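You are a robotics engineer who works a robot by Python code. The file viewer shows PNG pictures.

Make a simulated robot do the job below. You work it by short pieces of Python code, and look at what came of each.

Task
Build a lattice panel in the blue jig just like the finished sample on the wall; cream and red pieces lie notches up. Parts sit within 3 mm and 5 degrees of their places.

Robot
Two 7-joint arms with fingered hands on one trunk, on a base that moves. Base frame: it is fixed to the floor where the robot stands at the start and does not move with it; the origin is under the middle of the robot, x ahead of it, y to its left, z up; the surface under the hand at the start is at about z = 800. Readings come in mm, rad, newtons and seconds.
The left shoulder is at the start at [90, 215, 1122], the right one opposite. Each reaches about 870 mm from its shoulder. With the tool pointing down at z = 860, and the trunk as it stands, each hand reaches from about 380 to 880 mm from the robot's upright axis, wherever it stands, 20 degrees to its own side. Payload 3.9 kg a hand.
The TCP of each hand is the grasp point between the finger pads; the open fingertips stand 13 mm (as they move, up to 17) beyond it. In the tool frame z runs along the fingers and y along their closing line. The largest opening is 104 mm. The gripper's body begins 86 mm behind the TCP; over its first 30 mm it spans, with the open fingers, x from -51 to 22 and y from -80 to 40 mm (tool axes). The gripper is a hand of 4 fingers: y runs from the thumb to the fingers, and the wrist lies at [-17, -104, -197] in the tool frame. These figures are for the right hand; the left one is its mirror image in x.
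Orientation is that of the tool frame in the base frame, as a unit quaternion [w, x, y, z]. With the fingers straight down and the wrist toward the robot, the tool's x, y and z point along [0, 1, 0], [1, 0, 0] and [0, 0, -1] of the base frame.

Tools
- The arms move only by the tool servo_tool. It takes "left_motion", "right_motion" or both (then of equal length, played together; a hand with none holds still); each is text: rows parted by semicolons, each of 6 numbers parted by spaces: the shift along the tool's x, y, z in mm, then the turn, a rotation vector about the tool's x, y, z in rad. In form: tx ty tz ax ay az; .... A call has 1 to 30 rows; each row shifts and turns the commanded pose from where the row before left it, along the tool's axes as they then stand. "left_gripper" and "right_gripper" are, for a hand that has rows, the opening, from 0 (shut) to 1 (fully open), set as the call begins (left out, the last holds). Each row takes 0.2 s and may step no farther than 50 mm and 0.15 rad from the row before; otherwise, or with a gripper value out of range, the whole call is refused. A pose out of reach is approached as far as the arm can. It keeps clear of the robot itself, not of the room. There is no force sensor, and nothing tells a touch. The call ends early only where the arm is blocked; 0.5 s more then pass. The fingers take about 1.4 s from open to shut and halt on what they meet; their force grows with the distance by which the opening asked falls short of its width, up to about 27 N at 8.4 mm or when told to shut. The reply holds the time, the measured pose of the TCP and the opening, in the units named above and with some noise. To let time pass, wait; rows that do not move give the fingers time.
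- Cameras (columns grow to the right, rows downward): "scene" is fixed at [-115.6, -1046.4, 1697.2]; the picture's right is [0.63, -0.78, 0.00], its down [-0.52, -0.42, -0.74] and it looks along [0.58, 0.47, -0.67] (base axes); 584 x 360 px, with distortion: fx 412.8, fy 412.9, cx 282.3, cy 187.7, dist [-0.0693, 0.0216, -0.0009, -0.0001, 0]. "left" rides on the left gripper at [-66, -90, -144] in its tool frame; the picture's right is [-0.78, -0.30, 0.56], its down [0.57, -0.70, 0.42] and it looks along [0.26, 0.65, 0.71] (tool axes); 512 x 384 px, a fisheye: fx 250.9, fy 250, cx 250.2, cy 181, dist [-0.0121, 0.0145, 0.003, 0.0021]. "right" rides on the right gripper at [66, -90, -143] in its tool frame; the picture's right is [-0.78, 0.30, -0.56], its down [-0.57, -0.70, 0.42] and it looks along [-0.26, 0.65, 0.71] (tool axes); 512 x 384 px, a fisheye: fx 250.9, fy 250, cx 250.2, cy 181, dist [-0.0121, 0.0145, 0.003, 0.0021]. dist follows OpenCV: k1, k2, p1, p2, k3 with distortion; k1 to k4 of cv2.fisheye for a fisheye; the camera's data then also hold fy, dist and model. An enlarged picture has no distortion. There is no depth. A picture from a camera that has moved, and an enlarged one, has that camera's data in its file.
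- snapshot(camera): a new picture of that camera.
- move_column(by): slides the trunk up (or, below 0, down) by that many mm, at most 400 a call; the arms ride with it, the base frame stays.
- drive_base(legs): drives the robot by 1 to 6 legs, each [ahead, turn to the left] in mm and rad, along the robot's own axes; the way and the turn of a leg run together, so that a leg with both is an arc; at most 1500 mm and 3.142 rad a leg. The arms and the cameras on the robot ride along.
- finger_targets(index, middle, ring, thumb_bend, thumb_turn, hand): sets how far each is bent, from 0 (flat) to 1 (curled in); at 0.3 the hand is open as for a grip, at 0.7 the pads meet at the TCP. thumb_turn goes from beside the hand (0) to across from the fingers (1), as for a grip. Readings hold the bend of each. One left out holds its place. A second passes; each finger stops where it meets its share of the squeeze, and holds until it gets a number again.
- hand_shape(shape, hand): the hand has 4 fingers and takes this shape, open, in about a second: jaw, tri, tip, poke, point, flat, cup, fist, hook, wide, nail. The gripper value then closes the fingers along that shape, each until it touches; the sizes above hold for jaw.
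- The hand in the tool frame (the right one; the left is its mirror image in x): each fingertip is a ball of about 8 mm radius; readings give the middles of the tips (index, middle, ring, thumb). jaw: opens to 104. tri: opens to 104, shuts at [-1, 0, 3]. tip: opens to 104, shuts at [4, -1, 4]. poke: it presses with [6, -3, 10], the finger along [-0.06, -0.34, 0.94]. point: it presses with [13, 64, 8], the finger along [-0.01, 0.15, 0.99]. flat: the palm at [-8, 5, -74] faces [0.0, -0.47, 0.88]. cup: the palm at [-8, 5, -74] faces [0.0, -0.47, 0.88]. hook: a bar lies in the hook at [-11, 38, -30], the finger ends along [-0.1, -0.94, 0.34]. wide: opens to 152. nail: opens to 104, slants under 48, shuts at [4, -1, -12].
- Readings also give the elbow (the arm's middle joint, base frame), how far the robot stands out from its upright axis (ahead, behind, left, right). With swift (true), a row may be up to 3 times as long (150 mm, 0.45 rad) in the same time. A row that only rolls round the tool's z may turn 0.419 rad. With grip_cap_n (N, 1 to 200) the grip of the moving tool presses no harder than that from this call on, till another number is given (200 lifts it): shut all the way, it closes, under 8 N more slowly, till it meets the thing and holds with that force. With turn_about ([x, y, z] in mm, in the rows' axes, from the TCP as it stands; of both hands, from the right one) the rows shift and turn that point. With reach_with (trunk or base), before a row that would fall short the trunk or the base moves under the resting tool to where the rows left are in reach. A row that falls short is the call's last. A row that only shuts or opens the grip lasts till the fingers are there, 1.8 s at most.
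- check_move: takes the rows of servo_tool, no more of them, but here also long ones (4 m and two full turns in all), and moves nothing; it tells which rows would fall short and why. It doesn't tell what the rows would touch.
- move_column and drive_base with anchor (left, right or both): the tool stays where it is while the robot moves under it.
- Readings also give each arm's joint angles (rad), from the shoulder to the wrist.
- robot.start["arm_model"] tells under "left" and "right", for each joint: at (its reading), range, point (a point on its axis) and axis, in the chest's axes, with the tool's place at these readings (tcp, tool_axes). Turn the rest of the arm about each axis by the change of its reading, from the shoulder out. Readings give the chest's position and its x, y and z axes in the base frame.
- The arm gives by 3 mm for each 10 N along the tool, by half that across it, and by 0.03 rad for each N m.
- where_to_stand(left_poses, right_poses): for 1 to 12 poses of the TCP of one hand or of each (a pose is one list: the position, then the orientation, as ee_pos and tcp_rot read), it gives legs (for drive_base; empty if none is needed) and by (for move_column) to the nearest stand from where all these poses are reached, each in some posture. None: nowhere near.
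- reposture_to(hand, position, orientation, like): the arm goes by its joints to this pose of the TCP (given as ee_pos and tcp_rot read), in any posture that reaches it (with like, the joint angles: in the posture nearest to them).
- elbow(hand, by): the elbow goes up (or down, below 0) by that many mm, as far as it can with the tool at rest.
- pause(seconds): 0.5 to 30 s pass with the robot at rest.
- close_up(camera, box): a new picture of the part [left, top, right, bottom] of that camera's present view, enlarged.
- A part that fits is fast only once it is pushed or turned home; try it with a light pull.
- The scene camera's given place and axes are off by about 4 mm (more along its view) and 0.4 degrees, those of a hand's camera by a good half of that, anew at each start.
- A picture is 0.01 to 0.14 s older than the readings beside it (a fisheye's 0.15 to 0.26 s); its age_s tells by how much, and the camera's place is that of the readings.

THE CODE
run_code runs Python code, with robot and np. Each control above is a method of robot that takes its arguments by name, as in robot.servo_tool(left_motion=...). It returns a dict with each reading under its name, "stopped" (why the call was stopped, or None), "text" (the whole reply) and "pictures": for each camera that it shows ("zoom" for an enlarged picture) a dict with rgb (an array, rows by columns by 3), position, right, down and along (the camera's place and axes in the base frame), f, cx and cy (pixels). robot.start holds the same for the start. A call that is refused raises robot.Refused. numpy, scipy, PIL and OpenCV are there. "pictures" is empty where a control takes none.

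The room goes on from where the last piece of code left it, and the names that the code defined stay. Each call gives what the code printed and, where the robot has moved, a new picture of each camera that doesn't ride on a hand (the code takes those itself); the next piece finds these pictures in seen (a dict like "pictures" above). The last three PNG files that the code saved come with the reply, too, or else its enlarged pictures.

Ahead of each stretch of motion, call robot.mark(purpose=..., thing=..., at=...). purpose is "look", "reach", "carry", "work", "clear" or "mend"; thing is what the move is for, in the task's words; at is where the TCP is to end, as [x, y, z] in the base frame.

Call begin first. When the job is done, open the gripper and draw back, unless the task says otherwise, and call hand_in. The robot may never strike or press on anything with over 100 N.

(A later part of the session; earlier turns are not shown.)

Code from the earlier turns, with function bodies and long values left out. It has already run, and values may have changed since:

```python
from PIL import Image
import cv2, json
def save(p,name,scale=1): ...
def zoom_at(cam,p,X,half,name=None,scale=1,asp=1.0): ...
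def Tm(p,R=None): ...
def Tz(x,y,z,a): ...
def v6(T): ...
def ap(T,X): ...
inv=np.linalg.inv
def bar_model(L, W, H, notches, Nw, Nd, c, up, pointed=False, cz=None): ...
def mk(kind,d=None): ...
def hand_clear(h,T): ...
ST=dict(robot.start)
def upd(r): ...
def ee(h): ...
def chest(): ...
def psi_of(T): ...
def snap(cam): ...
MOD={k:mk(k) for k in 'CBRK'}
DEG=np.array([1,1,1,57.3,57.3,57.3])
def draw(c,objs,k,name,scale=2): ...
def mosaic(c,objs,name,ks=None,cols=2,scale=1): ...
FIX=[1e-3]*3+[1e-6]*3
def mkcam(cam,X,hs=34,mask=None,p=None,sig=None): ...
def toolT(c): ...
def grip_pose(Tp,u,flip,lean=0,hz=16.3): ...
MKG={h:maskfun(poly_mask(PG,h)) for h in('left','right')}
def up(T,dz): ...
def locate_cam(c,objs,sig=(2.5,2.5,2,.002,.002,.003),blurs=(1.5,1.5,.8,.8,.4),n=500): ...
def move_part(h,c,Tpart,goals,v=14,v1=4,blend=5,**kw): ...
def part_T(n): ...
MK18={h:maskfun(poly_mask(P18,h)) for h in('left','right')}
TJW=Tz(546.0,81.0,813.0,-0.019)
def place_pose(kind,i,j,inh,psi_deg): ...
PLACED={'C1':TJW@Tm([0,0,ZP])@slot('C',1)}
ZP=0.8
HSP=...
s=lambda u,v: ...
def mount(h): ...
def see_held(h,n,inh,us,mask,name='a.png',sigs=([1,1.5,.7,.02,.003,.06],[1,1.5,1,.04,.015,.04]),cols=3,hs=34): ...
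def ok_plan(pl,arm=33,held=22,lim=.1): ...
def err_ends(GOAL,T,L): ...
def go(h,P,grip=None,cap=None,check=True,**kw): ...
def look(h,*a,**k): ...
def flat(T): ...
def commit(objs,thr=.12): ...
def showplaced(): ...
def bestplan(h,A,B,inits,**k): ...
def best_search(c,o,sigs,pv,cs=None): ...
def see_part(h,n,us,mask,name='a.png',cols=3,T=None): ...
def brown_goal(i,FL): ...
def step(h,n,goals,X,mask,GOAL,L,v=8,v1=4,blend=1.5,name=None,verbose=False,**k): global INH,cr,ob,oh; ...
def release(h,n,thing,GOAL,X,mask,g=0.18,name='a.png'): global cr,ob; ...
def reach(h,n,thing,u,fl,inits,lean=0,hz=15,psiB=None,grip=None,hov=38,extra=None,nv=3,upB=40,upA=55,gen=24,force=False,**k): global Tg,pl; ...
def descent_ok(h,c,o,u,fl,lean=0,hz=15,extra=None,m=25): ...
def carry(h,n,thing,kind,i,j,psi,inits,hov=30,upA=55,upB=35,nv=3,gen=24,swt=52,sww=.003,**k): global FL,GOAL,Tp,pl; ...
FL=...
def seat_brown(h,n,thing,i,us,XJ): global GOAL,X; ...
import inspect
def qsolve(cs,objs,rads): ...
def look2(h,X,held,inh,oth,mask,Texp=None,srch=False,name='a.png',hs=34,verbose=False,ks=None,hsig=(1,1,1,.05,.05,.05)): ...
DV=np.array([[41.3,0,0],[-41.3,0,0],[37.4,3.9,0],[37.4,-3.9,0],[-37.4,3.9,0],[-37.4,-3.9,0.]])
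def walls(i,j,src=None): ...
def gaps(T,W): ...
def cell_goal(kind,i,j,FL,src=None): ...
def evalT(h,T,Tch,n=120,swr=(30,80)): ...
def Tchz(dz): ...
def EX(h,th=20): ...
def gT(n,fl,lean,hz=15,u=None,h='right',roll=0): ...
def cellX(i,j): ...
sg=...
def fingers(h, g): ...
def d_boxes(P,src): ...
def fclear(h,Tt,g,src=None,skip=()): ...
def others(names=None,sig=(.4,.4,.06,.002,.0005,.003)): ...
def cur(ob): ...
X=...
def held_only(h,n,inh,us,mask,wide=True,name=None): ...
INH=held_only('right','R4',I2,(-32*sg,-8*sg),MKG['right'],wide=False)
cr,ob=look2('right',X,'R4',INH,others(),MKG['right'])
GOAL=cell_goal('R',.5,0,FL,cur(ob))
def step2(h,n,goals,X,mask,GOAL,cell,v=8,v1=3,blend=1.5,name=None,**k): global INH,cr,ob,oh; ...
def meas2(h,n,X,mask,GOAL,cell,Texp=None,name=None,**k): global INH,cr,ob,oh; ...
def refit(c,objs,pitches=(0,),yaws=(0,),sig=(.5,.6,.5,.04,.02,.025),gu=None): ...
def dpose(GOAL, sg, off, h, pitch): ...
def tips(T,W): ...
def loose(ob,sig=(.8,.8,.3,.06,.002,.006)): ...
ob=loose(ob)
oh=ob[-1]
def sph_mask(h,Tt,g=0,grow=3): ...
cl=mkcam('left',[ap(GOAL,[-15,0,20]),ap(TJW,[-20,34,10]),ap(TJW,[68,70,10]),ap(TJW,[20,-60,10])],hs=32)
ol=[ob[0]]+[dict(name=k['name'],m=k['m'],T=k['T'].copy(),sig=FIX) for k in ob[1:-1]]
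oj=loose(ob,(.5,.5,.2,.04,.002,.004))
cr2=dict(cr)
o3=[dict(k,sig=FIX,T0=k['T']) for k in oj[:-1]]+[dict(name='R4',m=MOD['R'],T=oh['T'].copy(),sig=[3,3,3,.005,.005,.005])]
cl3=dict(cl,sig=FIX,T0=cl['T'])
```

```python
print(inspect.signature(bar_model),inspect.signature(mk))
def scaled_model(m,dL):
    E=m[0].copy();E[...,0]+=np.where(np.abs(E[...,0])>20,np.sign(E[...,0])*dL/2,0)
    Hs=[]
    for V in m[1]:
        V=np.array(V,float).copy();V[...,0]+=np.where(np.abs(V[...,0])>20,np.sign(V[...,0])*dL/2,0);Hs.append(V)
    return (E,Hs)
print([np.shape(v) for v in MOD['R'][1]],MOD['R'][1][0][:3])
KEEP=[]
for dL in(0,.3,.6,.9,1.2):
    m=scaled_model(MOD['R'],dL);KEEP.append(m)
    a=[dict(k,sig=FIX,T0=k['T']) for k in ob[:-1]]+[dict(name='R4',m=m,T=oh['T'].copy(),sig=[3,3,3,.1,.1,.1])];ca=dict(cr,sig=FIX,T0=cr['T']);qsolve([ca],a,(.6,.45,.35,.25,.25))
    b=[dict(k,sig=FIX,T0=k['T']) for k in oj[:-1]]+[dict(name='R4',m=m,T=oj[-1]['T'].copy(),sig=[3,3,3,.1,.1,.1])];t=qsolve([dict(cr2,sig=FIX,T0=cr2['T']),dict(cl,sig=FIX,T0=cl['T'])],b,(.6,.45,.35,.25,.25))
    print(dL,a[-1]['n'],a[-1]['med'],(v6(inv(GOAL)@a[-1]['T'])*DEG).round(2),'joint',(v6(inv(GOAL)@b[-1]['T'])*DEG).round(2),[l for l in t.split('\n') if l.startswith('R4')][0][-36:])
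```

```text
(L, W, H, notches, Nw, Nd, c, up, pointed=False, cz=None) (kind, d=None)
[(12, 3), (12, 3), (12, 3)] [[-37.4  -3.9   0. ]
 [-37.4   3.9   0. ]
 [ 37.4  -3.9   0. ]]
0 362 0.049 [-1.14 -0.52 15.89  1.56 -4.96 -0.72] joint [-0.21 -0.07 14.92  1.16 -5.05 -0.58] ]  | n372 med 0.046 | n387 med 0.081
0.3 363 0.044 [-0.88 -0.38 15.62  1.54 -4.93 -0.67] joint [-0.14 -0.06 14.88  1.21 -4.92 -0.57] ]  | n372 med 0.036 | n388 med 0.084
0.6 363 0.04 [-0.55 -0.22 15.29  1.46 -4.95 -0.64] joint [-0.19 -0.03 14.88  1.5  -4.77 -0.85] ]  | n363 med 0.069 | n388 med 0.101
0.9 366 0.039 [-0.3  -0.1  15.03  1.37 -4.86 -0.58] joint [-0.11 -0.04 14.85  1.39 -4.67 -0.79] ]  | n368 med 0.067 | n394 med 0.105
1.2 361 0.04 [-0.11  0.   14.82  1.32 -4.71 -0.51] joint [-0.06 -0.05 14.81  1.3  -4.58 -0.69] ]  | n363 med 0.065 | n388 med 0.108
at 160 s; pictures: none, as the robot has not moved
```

```python
MOD0=dict(MOD);MOD['R']=scaled_model(MOD0['R'],.8);MOD['K']=scaled_model(MOD0['K'],.8);DV[:,0]+=np.sign(DV[:,0])*.4
ob[-1]=oh=dict(name='R4',m=MOD['R'],T=oj[-1]['T'].copy(),sig=[3,3,3,.1,.1,.1]);qsolve([cr],ob,(.6,.45,.35,.25,.25));print(v6(inv(GOAL)@oh['T'])*DEG)
def tips(T,W):
    # gaps of each end to its two walls, taken at the level of the wall tops where the end is below it
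    out=[]
    for s in(-sg,sg):
        V=DV[DV[:,0]*s>0].copy();zb=ap(inv(TJW)@T,V)[:,2]-ZP;V2=V.copy();V2[:,2]=np.clip(17.42-zb,0,17.42);V=np.r_[V,V2]
        g=np.array([(q*ap(inv(Tw)@T,V)[:,1]-3.9).min() for n,Tw,q in W]);k=np.argsort(g)[:2]
        out.append(({W[i][0]:round(float(g[i]),2) for i in sorted(k)},round(float(zb.min()),1)))
    return out
W0=walls(.5,0);print(tips(oh['T'],W0))
GOAL=cell_goal('R',.5,0,FL);P3=dpose(GOAL,sg,-1.0,16.5,4);print(tips(P3,W0))
def others(names=None,sig=(.5,.5,.08,.02,.0005,.003)): return [dict(name=n,m=MOD[n[0]],T=T.copy(),sig=list(sig) if n[0] in 'CB' else [.6,.6,.1,.01,.002,.012]) for n,T in PLACED.items() if names is None or n in names]
def rolls(ob): return {o['name']:round(float(np.degrees(v6(inv(flat(o['T']))@o['T'])[3])),1) for o in ob if o['name'] in PLACED and o['n']>60}
g=step2('right','R4',[up(oh['T'],1.3),P3],X,MKG['right'],GOAL,(.5,0),v=2,v1=2,blend=.5,name='a.png')
print(tips(oh['T'],W0),tips(oh['T'],walls(.5,0,cur(ob))),rolls(ob))
```

```text
[-0.352 -0.129 15.092  1.394 -4.92  -0.623]
[({'C2': 0.06, 'B1': 0.04}, 11.5), ({'C1': 0.72, 'B2': 1.12}, 18.2)]
cell goal shift [ 0.04 -0.28 -0.  ] {'C1': np.float64(0.76), 'C2': np.float64(0.76), 'B1': np.float64(0.42), 'B2': np.float64(0.41)}
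[({'C2': -0.07, 'B1': -0.41}, 13.6), ({'C1': 1.54, 'B2': 1.18}, 19.1)]
right [590.20,87.60,846.20] psi 110.53 tilt -6.65,-10.31 gap 2.5 q [ 0.86   0.482 -0.935  1.517  1.038 -0.867 -0.354] sw [57.] chest [125.1, -337.2, 1175.9] t 161.1
J n537 0.060; C1 n133 0.022; C2 n470 0.023; C3 n421 0.043; B1 n351 0.026; B2 n239 0.047; B3 n69 0.014; R4 n422 0.034;
in hand change [ 0.307  0.565 -0.659 -0.043  1.404 -1.162] sd [0.125 0.07  0.142 0.092 0.104 0.077]
tool vs expected [-0.489  0.38   0.384  0.358  0.141 -0.07 ]
[580. 578. 582. 578. 584.] n 205 0.033 vs prior [-0.471  0.123  0.406  0.228  0.53  -1.504] tips [[7.3, 9.4, 4.4], [0.2, -8.9, 3.4]]
J n548 0.059; C1 n133 0.024; C2 n460 0.023; C3 n423 0.042; B1 n351 0.026; B2 n241 0.048; B3 n69 0.012; R4 n426 0.052;
in hand change [-0.173 -0.032  0.077  0.187  1.133  0.345] sd [0.138 0.072 0.15  0.098 0.118 0.077]
part vs goal [-1.083  0.175 16.771  0.185 -2.056 -1.114] gaps {'C1': 1.0, 'C2': -1.08, 'B1': 0.48, 'B2': 1.54}
[({'C2': -0.73, 'B1': 0.21}, 15.3), ({'C1': 1.1, 'B2': 1.54}, 18.1)] [({'C2': -1.13, 'B1': 0.42}, 15.3), ({'C1': 1.0, 'B2': 1.54}, 18.1)] {'C1': -3.7, 'C2': 3.9, 'C3': 0.0, 'B1': -0.4, 'B2': -0.6, 'B3': 0.5}
at 162 s; pictures: scene, a.png
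```

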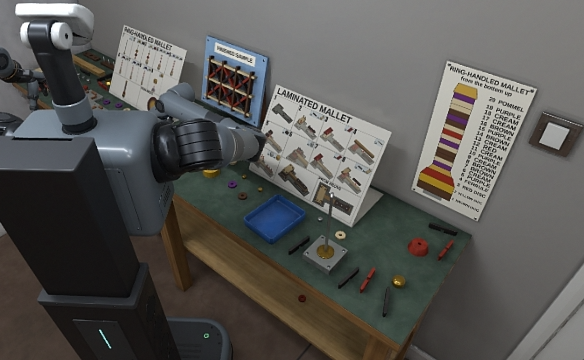

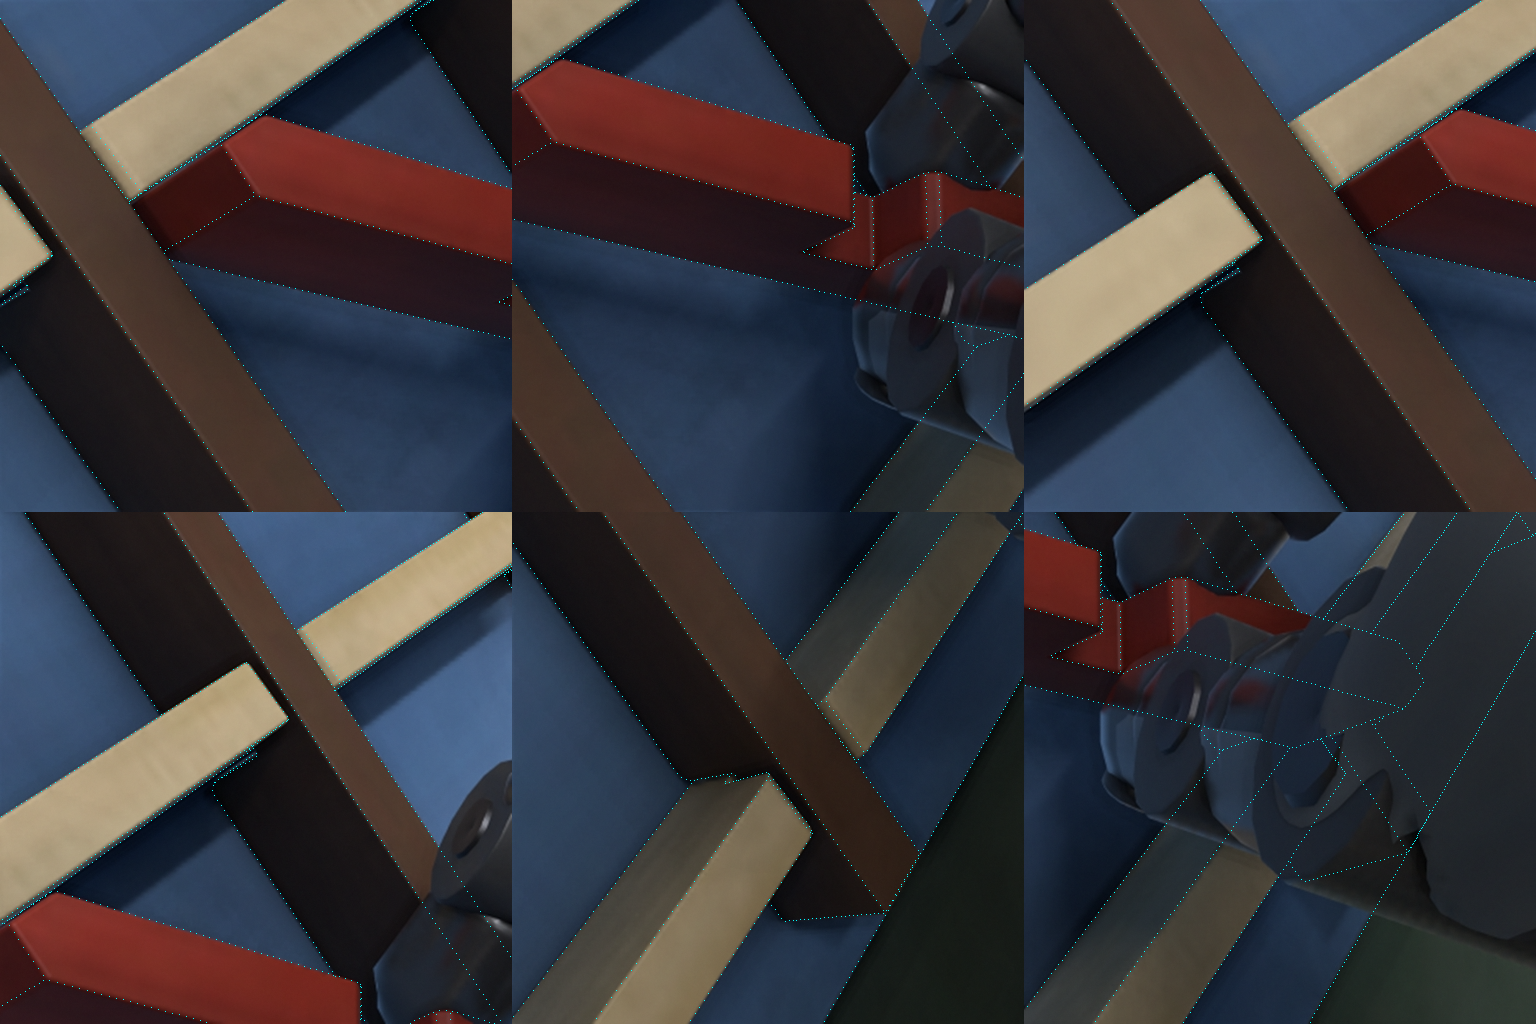

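```python
for o_ in ob[1:-1]:
    L=inv(TJW)@o_['T'];print(o_['name'],L[:3,3].round(2),'was',(inv(TJW)@PLACED[o_['name']])[:3,3].round(2),'top shift',(L[:3,2]*17.4).round(2),o_['sd'][:3].round(2))
z1=zoom_at('right',cr['p'],ap(TJW,[68,-108,10]),36,None);z2=zoom_at('right',cr['p'],ap(TJW,[0,-108,10]),40,None)
pL=snap('left');z3=zoom_at('left',pL,ap(TJW,[68,112,10]),14);z4=zoom_at('left',pL,ap(TJW,[0,112,10]),14);z5=zoom_at('left',pL,ap(TJW,[62,28,18]),14);z6=zoom_at('left',pL,ap(TJW,[6,-28,18]),14)
M=np.concatenate([np.concatenate([cv2.resize(k['rgb'],(512,512)) for k in r],1) for r in((z1,z2,z5),(z3,z4,z6))],0);Image.fromarray(M).save('a.png');save(cr['p'],'b.png',2)
```

```text
C1 [68.36 -0.25  0.81] was [68.4  -0.35  0.8 ] top shift [-1.12 -0.   17.36] [0.06 0.05 0.08]
C2 [ 0.45 -0.34  0.87] was [ 0.04 -0.6   0.8 ] top shift [-1.18  0.   17.36] [0.02 0.03 0.04]
C3 [-67.48  -0.37   0.77] was [-67.56  -0.38   0.8 ] top shift [-0.01  0.01 17.4 ] [0.07 0.04 0.06]
B1 [  0.24 -34.2    0.7 ] was [  0.52 -33.97   0.8 ] top shift [ 0.01  0.11 17.4 ] [0.02 0.02 0.04]
B2 [ 0.28 33.68  0.88] was [ 0.35 33.45  0.8 ] top shift [ 0.    0.19 17.4 ] [0.04 0.07 0.06]
B3 [  -0.13 -102.05    0.8 ] was [   0.09 -102.12    0.8 ] top shift [-0.    0.17 17.4 ] [0.21 0.02 0.08]
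at 162 s; pictures: a.png, b.png
```

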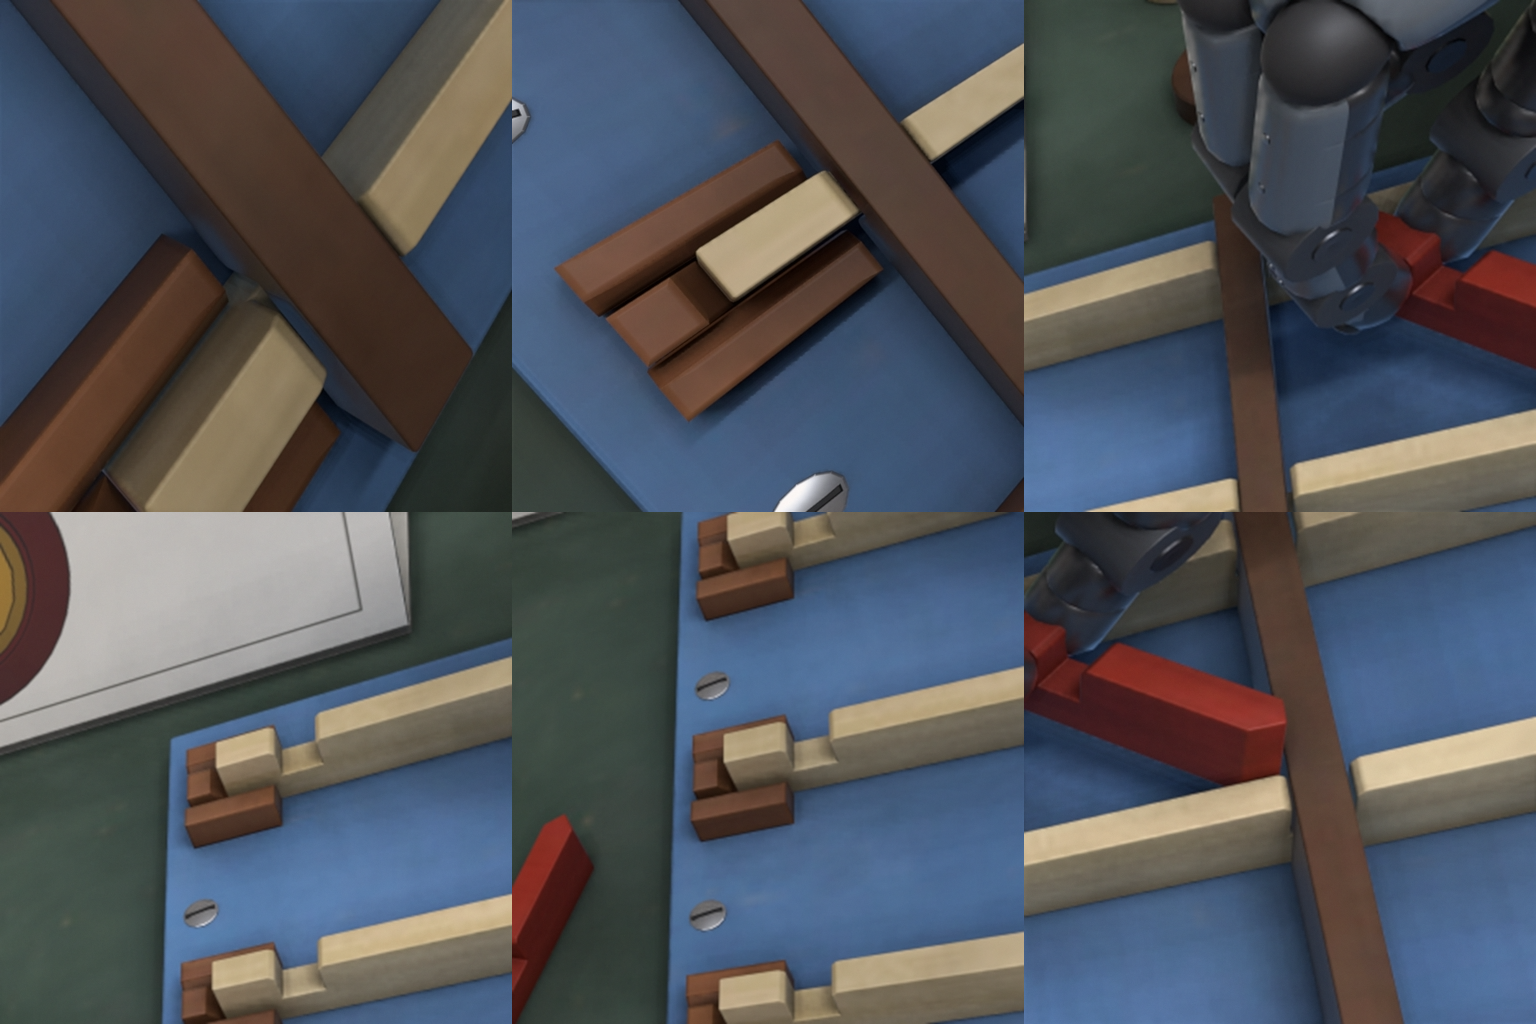

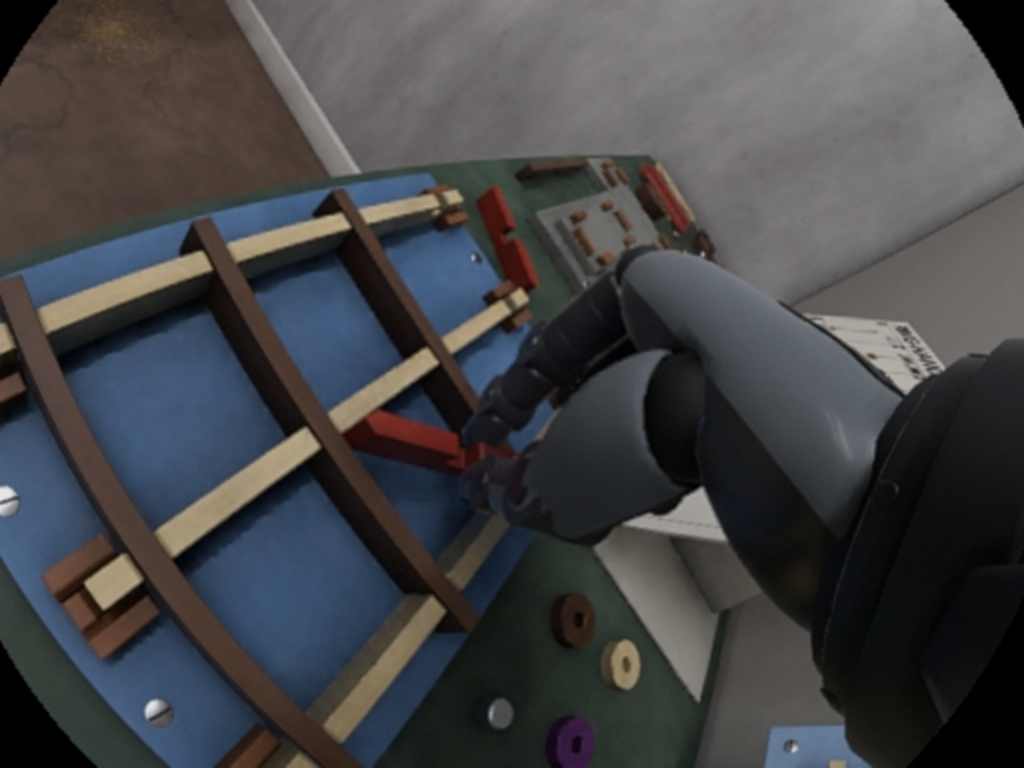

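```python
P4=GOAL@Tm([0,-.2,0])@Tz(0,0,0,np.radians(-.4))@inv(GOAL)@dpose(GOAL,sg,-1.05,17.3,4.8);print(tips(P4,W0))
g=step2('right','R4',[P4],X,MKG['right'],GOAL,(.5,0),v=2,v1=2,blend=.5,name='a.png')
print(tips(oh['T'],W0),tips(oh['T'],walls(.5,0,cur(ob))),rolls(ob))
```

```text
[({'C2': -0.17, 'B1': -0.39}, 13.8), ({'C1': 1.26, 'B2': 1.55}, 20.5)]
right [588.10,85.90,847.80] psi 111.78 tilt -7.58,-12.93 gap 3.5 q [ 0.838  0.497 -0.941  1.553  0.995 -0.838 -0.358] sw [57.] chest [125.3, -337.5, 1175.9] t 162.6
J n599 0.048; C1 n129 0.032; C2 n470 0.037; C3 n428 0.027; B1 n326 0.027; B2 n237 0.035; B3 n68 0.013; R4 n384 0.035;
in hand change [-0.96  -0.356  1.275 -0.548  4.501 -0.043] sd [0.134 0.057 0.123 0.112 0.122 0.067]
tool vs expected [ 0.66  -0.236 -0.143  0.039 -0.214 -0.068]
[600. 601. 603. 600. 603.] n 218 0.047 vs prior [-0.969 -0.329  1.202 -0.618  4.943  0.316] tips [[6.7, 7.6, 4.1], [0.2, -8.9, 3.4]]
J n599 0.047; C1 n130 0.032; C2 n478 0.039; C3 n428 0.029; B1 n328 0.034; B2 n237 0.032; B3 n68 0.013; R4 n401 0.055;
in hand change [ 0.007  0.006 -0.016 -0.143  0.13   0.11 ] sd [0.133 0.061 0.127 0.11  0.107 0.062]
part vs goal [-2.776 -0.511 18.315 -0.907  0.098  0.027] gaps {'C1': 2.1, 'C2': -0.58, 'B1': -0.93, 'B2': 2.69}
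[({'C2': -0.83, 'B1': -1.92}, 18.3), ({'C1': 2.38, 'B2': 2.72}, 18.2)] [({'C2': -0.58, 'B1': -0.93}, 18.3), ({'C1': 2.1, 'B2': 2.69}, 18.2)] {'C1': 0.0, 'C2': -0.3, 'C3': 0.2, 'B1': -0.3, 'B2': -0.5, 'B3': 0.4}
at 163 s; pictures: scene, a.png
```

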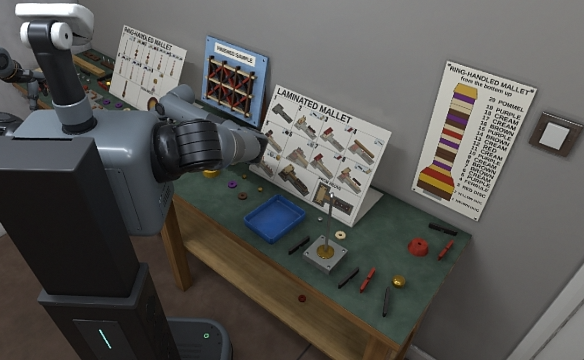

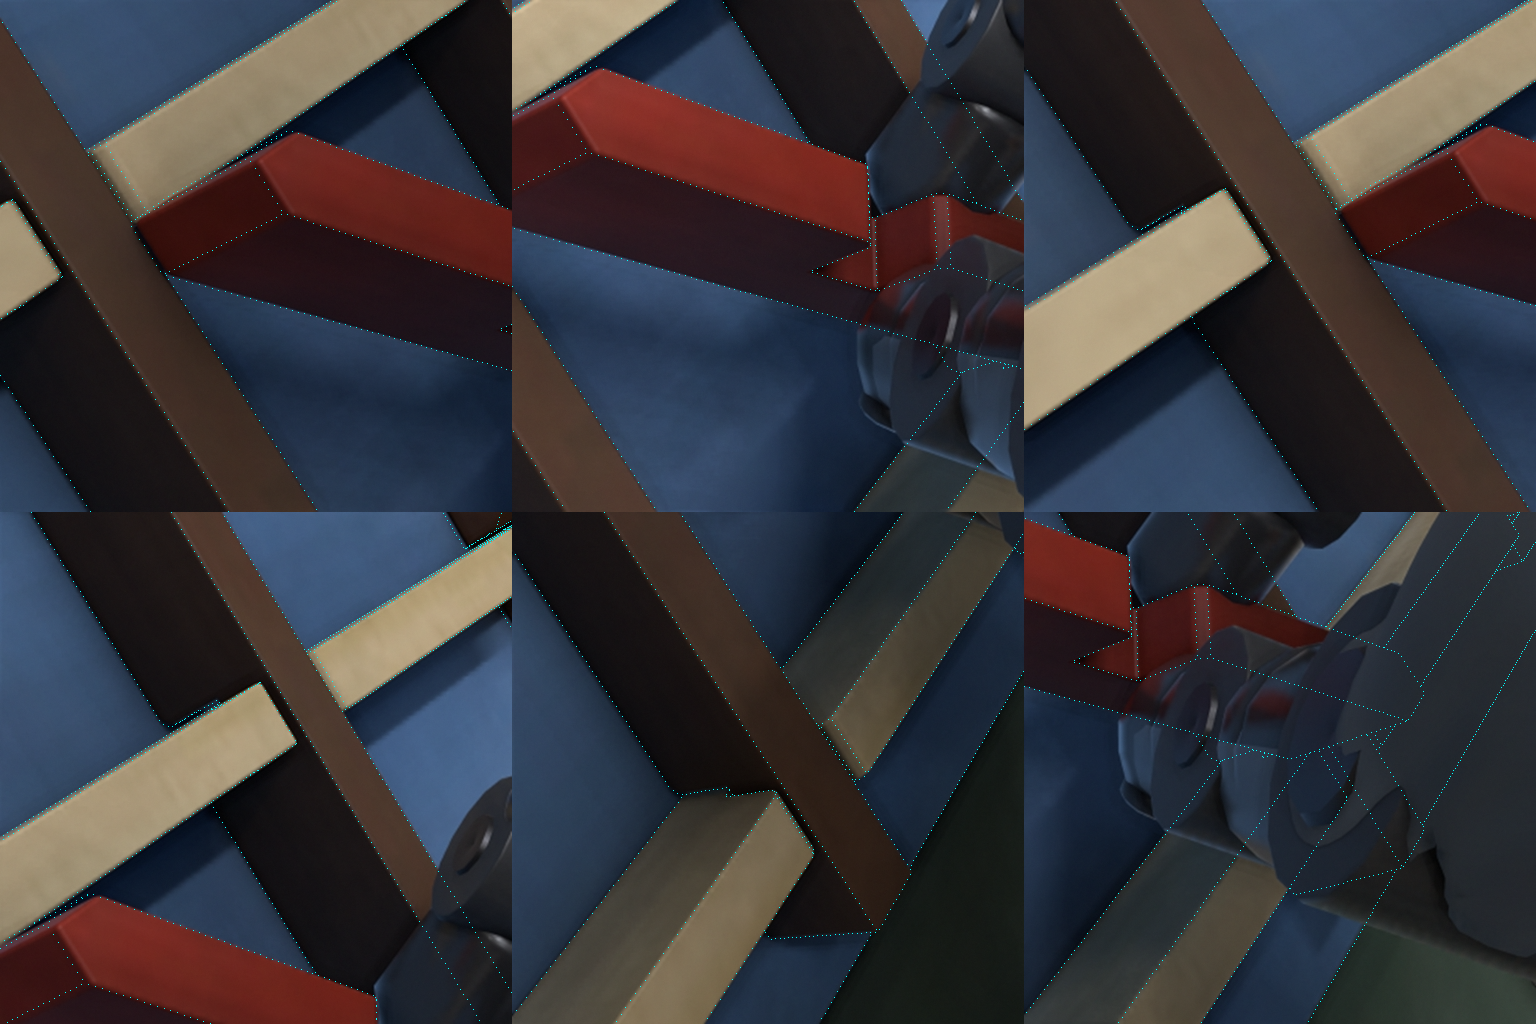

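```python
def commit2(ob,names):
    for o_ in ob:
        if o_['name'] in names and o_['name'] in PLACED and o_['n']>100:PLACED[o_['name']]=flat(o_['T'])
commit2(ob,('C1','C2','B1','B2'));showplaced();W0=walls(.5,0);GOAL=cell_goal('R',.5,0,FL)
Pa=dpose(GOAL,sg,.8,19.3,1.2);Pb=dpose(GOAL,sg,.9,17,4.2);Pc=dpose(GOAL,sg,-.8,16.8,4.2)
for P_ in(Pa,Pb,Pc):print(tips(P_,W0))
g=step2('right','R4',[Pa,Pb,Pc],X,MKG['right'],GOAL,(.5,0),v=2.5,v1=2,blend=.4,name='a.png')
print(tips(oh['T'],W0),tips(oh['T'],walls(.5,0,cur(ob))),rolls(ob))
```

```text
C1 [68.11 -0.57] 90.02; C2 [-0.16 -0.51] -90.06; C3 [-67.56  -0.38] -90.12; B1 [  0.01 -34.96] 0.01; B2 [-0.03 33.57] 0.02; B3 [   0.09 -102.12] 179.83; 
cell goal shift [-0.51 -0.45  0.  ] {'C1': np.float64(0.76), 'C2': np.float64(0.76), 'B1': np.float64(0.89), 'B2': np.float64(0.89)}
[({'C2': 1.33, 'B1': 1.46}, 18.4), ({'C1': 0.2, 'B2': 0.33}, 20.1)]
[({'C2': 1.3, 'B1': 1.42}, 13.9), ({'C1': 0.19, 'B2': 0.32}, 19.8)]
[({'C2': 0.09, 'B1': 0.21}, 13.7), ({'C1': 1.4, 'B2': 1.52}, 19.6)]
right [588.40,85.30,846.30] psi 112.37 tilt -10.01,-16.41 gap 3.5 q [ 0.792  0.51  -0.942  1.592  0.918 -0.771 -0.354] sw [56.] chest [125.3, -337.3, 1175.9] t 164.3
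J n622 0.036; C1 n133 0.036; C2 n500 0.035; C3 n427 0.031; B1 n309 0.023; B2 n231 0.034; B3 n61 0.022; R4 n405 0.026;
in hand change [ 0.185  0.141 -0.24   0.305  0.98   0.285] sd [0.162 0.078 0.153 0.098 0.089 0.075]
tool vs expected [ 0.193 -0.199  1.029 -0.067  0.235  0.04 ]
part vs goal [-0.557  0.127 15.561  0.452 -3.03   0.313] gaps {'C1': 1.34, 'C2': 0.45, 'B1': 0.53, 'B2': 1.02}
[({'C2': 0.31, 'B1': 0.3}, 13.4), ({'C1': 1.41, 'B2': 1.08}, 17.5)] [({'C2': 0.33, 'B1': 0.36}, 13.4), ({'C1': 1.34, 'B2': 1.02}, 17.5)] {'C1': 0.2, 'C2': -0.3, 'C3': 0.1, 'B1': -0.4, 'B2': -0.5, 'B3': 0.4}
at 165 s; pictures: scene, a.png
```

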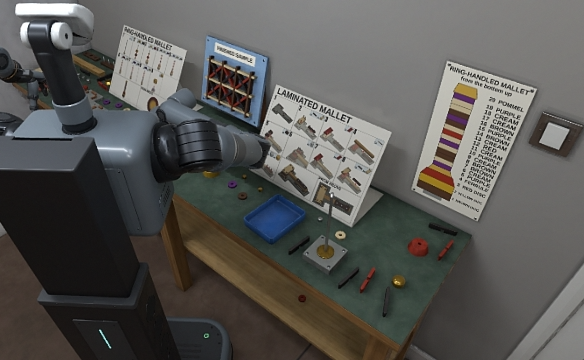

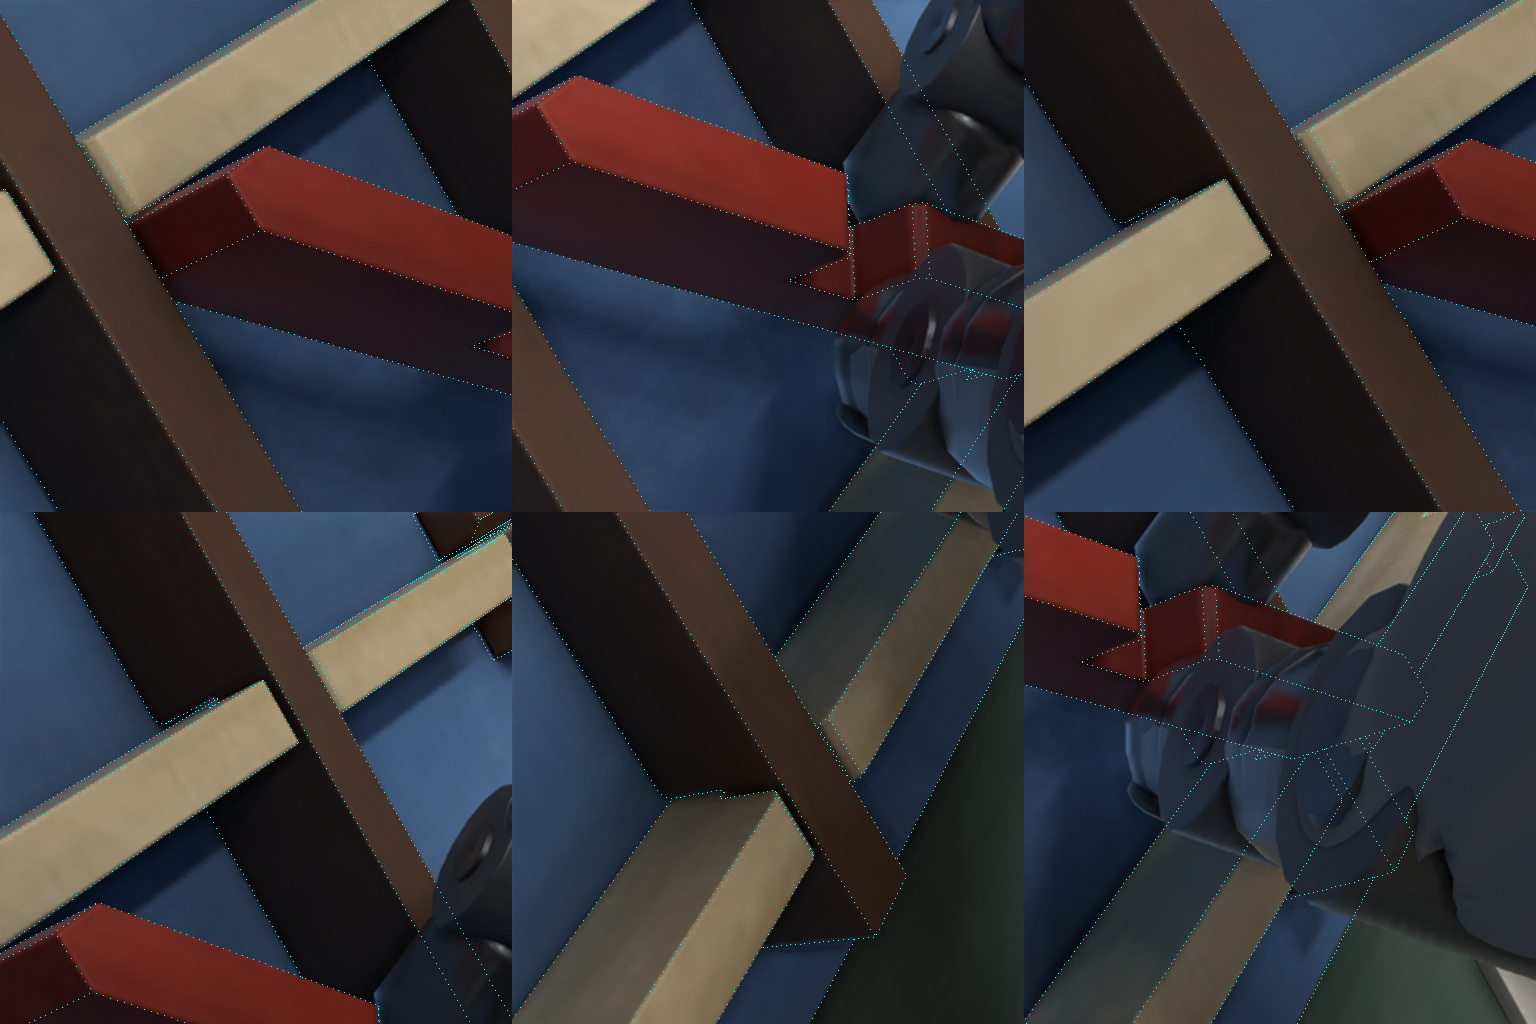

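```python
Pd=dpose(GOAL,sg,-.8,13.2,0)
g=step2('right','R4',[dpose(GOAL,sg,-.9,15.2,2.6),Pd,dpose(GOAL,sg,-.5,11,0)],X,MKG['right'],GOAL,(.5,0),v=2.5,v1=2,blend=.4,name='a.png')
print(tips(oh['T'],walls(.5,0,cur(ob))),rolls(ob))
for hh in(0,2,4,6):print(hh,fclear('right',up(GOAL,hh)@inv(INH),0).round(1),fclear('right',up(GOAL,hh)@inv(INH),5).round(1))
```

```text
right [589.50,88.20,840.70] psi 111.45 tilt -8.71,-13.94 gap 3.5 q [ 0.817  0.49  -0.944  1.552  0.962 -0.803 -0.354] sw [56.] chest [125.3, -337.4, 1175.9] t 165.9
J n610 0.053; C1 n121 0.041; C2 n480 0.039; C3 n423 0.030; B1 n313 0.029; B2 n241 0.037; B3 n56 0.009; R4 n375 0.035;
in hand change [ 0.445  0.204 -0.414 -0.005 -0.193 -0.195] sd [0.206 0.092 0.192 0.117 0.109 0.087]
tool vs expected [-0.068  0.632 -0.607 -0.161 -0.211  0.278]
part vs goal [ 0.158  0.825 11.232  0.134 -0.439 -0.456] gaps {'C1': 1.13, 'C2': 0.37, 'B1': 1.75, 'B2': 0.38}
[({'C2': 0.34, 'B1': 1.7}, 10.9), ({'C1': 1.13, 'B2': 0.38}, 11.5)] {'C1': 0.1, 'C2': -0.3, 'C3': 0.2, 'B1': -0.4, 'B2': -0.7}
0 [ 3.2  3.2  0.8  9.3 18.5  2.7  6.1  8.2] [ 3.4 -0.8 -2.1  7.8 17.8  1.9  4.3  5.8]
2 [ 5.2  3.5  2.4 11.2 20.5  4.7  6.6  9.5] [ 3.4 -0.3 -0.2  9.8 19.8  3.9  4.8  7.3]
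4 [ 7.2  4.1  4.  13.2 22.5  6.7  7.4 11. ] [ 3.4  0.7  1.7 11.8 21.8  4.8  5.5  8.8]
6 [ 8.   4.9  5.8 15.1 24.5  6.7  8.3 12.5] [ 3.5  2.   3.7 13.8 23.8  4.8  6.5 10.5]
at 166 s; pictures: scene, a.png
```

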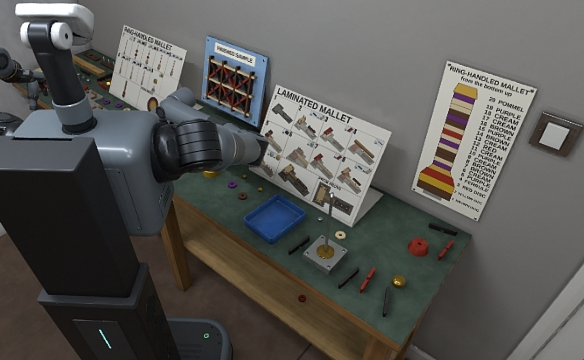

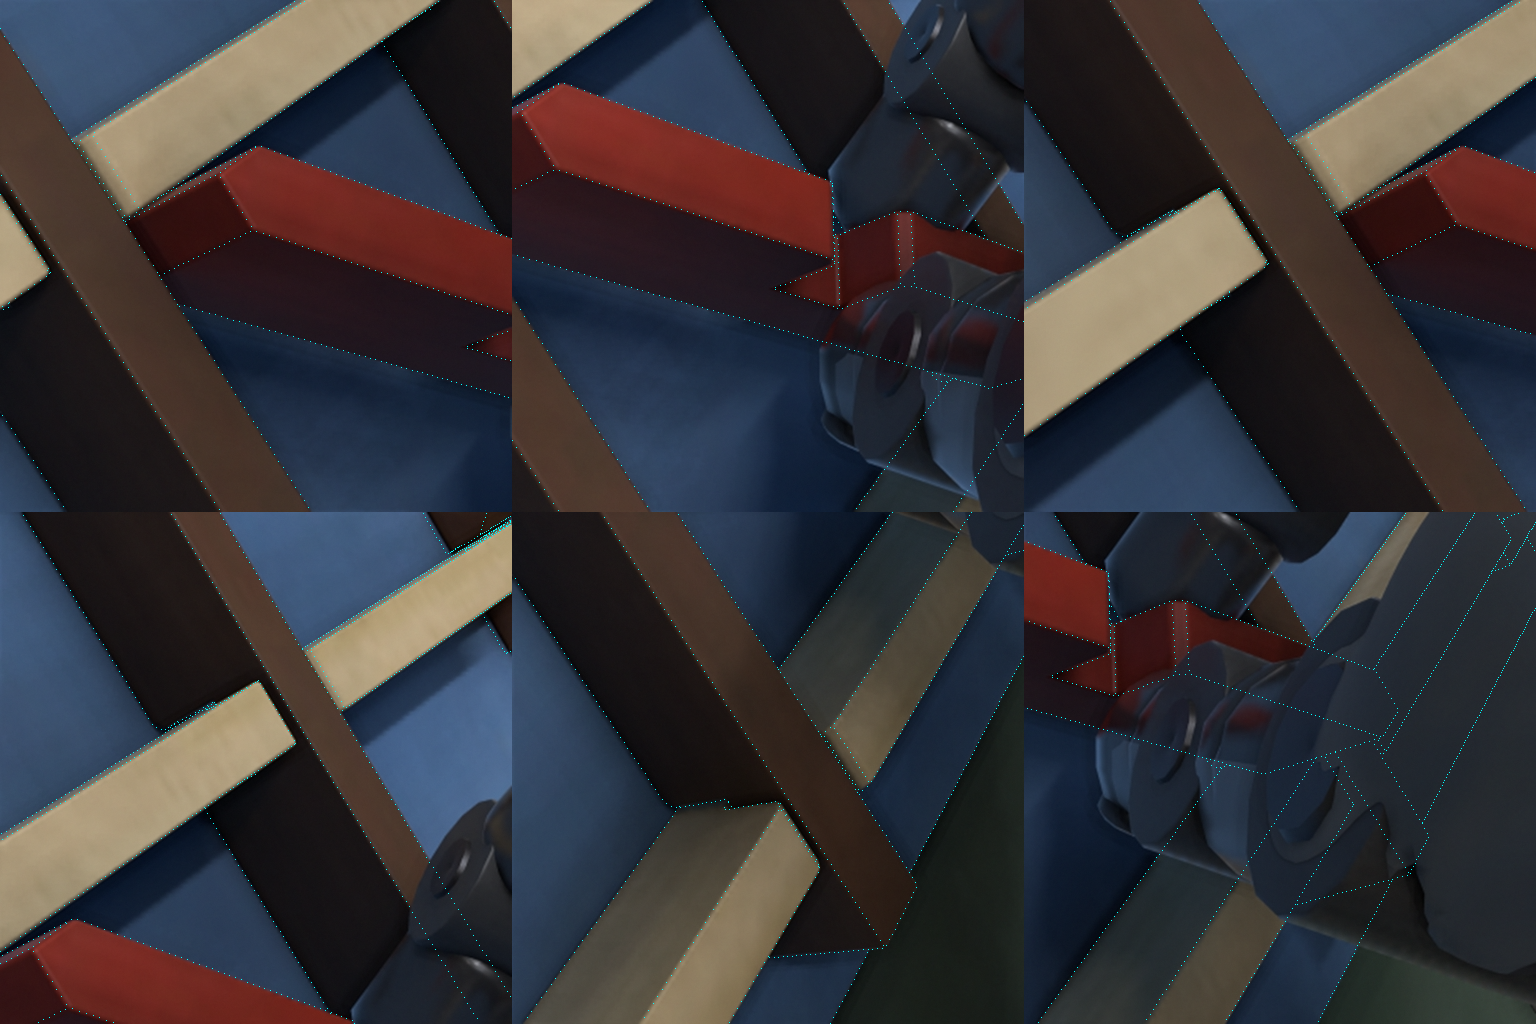

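```python
def release2(h,n,thing,GOAL,X,g=0.10,name='a.png'):
    global cr,ob
    robot.mark(purpose='clear',thing=thing,at=[float(v) for v in up(ee(h),50)[:3,3]])
    upd(robot.servo_tool(**{h+'_motion':'0 0 0 0 0 0',h+'_gripper':g}));print(np.array(ST[h+'_fingertips'])[[0,3]].tolist())
    PLACED[n]=GOAL.copy();oo=others();oo[-1]['sig']=[1.5,1.5,2,.1,.04,.03]
    cr,ob=look2(h,X,None,None,oo,MK18[h] if g>.14 else MKG[h],name=name);o_=ob[-1];print(n,'vs goal',v6(inv(GOAL)@o_['T'])*DEG,rolls(ob))
INH,Texp=move_part('right',cr,oh['T'],[dpose(GOAL,sg,-.2,3,0)],v=4,v1=2.5)
release2('right','R4','first red diagonal',GOAL,X)
```

```text
right [589.50,85.40,833.10] psi 111.73 tilt -8.18,-14.09 gap 4.6 q [ 0.812  0.489 -0.953  1.541  0.963 -0.796 -0.37 ] sw [56.] chest [125.3, -337.4, 1175.9] t 167.5
[[8.3, 10.6, 3.9], [-1.4, -13.1, 2.3]]
J n583 0.042; C1 n98 0.048; C2 n472 0.031; C3 n423 0.030; B1 n295 0.027; B2 n227 0.032; B3 n52 0.014; R4 n302 0.056;
R4 vs goal [ 0.065 -0.031 -0.111 -0.506  0.014 -1.158] {'C1': 0.2, 'C2': -0.3, 'C3': 0.2, 'B1': -0.4, 'B2': -0.5, 'R4': -0.5}
at 169 s; pictures: scene, a.png
```

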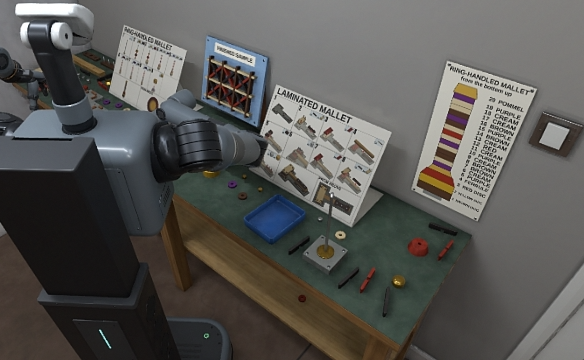

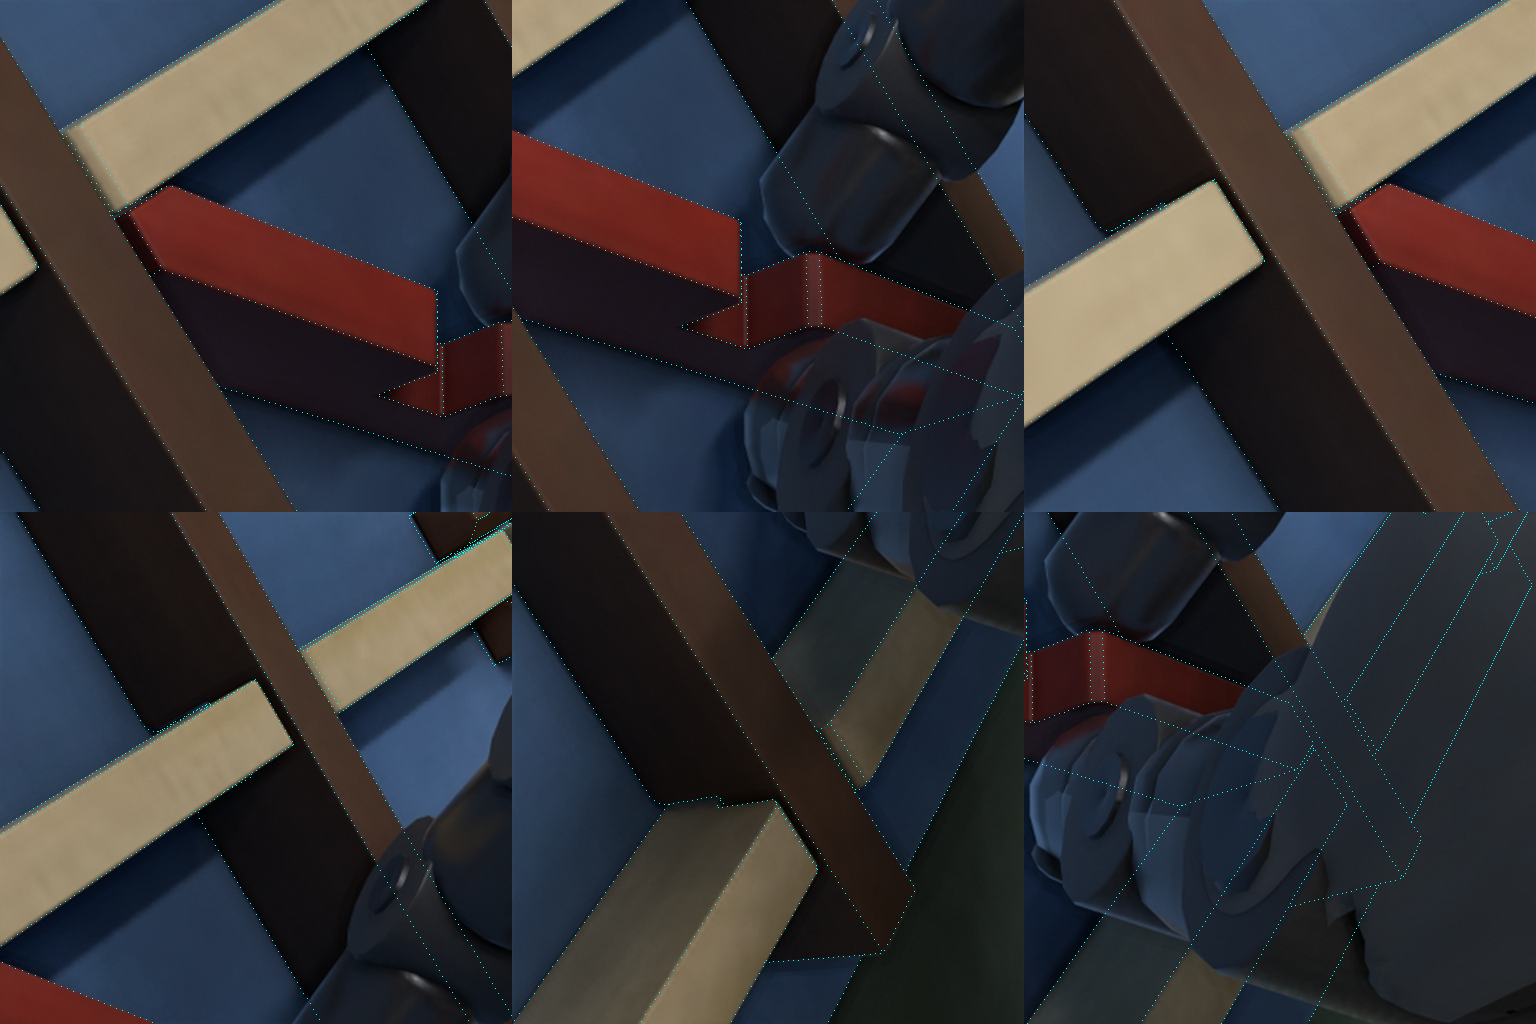

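```python
commit2(ob,('C1','C2','C3','B1','B2','R4'));showplaced()
for lean in(5,10,15,20):
    for th in(8,14,20):
        T=grip_pose(part_T('R5'),-11,1,lean,15)@EX('right',th);inh=inv(grip_pose(np.eye(4),-11,1,lean,15)@EX('right',26));Tp_,f_=place_pose('R',.5,-1,inh,24)
        print(lean,th,'psi%d'%np.degrees(psi_of(T)),hand_clear('right',T),evalT('right',T,chest(),swr=(45,60)),evalT('right',T,chest(),swr=(45,70)),'| place',evalT('right',Tp_,chest(),swr=(45,62)),[round(float(fclear('right',up(Tp_,hh),4.5).min()),1) for hh in(3,5,7)])
```

```text
C1 [68.11 -0.57] 90.02; C2 [-0.49 -0.58] -90.09; C3 [-67.8   -0.56] -90.06; B1 [ -0.19 -35.05] -0.01; B2 [ 0.05 33.29] 0.02; B3 [   0.09 -102.12] 179.83; R4 [34.03 -0.66] 43.85; 
5 8 psi-102 (31, 'wall') cl  22 rod    lim0.57 sw58 cl  31 rod    lim0.60 sw66 | place cl  76 bench  lim0.47 sw54 [-3.3, -2.3, -0.8]
5 14 psi-108 (23, 'wall') cl  17 rod    lim0.52 sw58 cl  27 rod    lim0.55 sw68 | place cl  76 bench  lim0.47 sw54 [-3.3, -2.3, -0.8]
5 20 psi-114 (17, 'wall') cl   8 rod    lim0.48 sw59 cl  17 rod    lim0.51 sw69 | place cl  76 bench  lim0.47 sw54 [-3.3, -2.3, -0.8]
10 8 psi-102 (44, 'wall') cl  27 rod    lim0.63 sw59 cl  35 rod    lim0.57 sw67 | place cl  70 bench  lim0.53 sw53 [-3.7, -2.8, -1.4]
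10 14 psi-108 (37, 'wall') cl  23 rod    lim0.57 sw56 cl  34 rod    lim0.60 sw69 | place cl  77 bench  lim0.54 sw55 [-3.7, -2.8, -1.4]
10 20 psi-114 (30, 'wall') cl  20 rod    lim0.52 sw58 cl  31 rod    lim0.56 sw69 | place cl  76 bench  lim0.54 sw55 [-3.7, -2.8, -1.4]
15 8 psi-102 (58, 'wall') cl  26 rod    lim0.64 sw55 cl  40 rod    lim0.52 sw68 | place cl  76 bench  lim0.61 sw55 [-4.3, -3.3, -2.0]
15 14 psi-107 (51, 'wall') cl  27 rod    lim0.63 sw58 cl  36 rod    lim0.55 sw68 | place cl  73 bench  lim0.61 sw54 [-4.3, -3.3, -2.0]
15 20 psi-113 (44, 'wall') cl  26 rod    lim0.58 sw59 cl  34 rod    lim0.58 sw68 | place cl  77 bench  lim0.62 sw57 [-4.3, -3.3, -2.0]
20 8 psi-101 (72, 'wall') cl  32 rod    lim0.58 sw58 cl  42 rod    lim0.47 sw69 | place cl  74 bench  lim0.68 sw55 [-5.1, -3.8, -2.6]
20 14 psi-107 (65, 'wall') cl  27 rod    lim0.63 sw55 cl  41 rod    lim0.49 sw69 | place cl  72 bench  lim0.68 sw55 [-5.1, -3.8, -2.6]
20 20 psi-113 (59, 'wall') cl  30 rod    lim0.61 sw59 cl  36 rod    lim0.55 sw66 | place cl  71 bench  lim0.68 sw54 [-5.1, -3.8, -2.6]
at 169 s; pictures: none, as the robot has not moved
```

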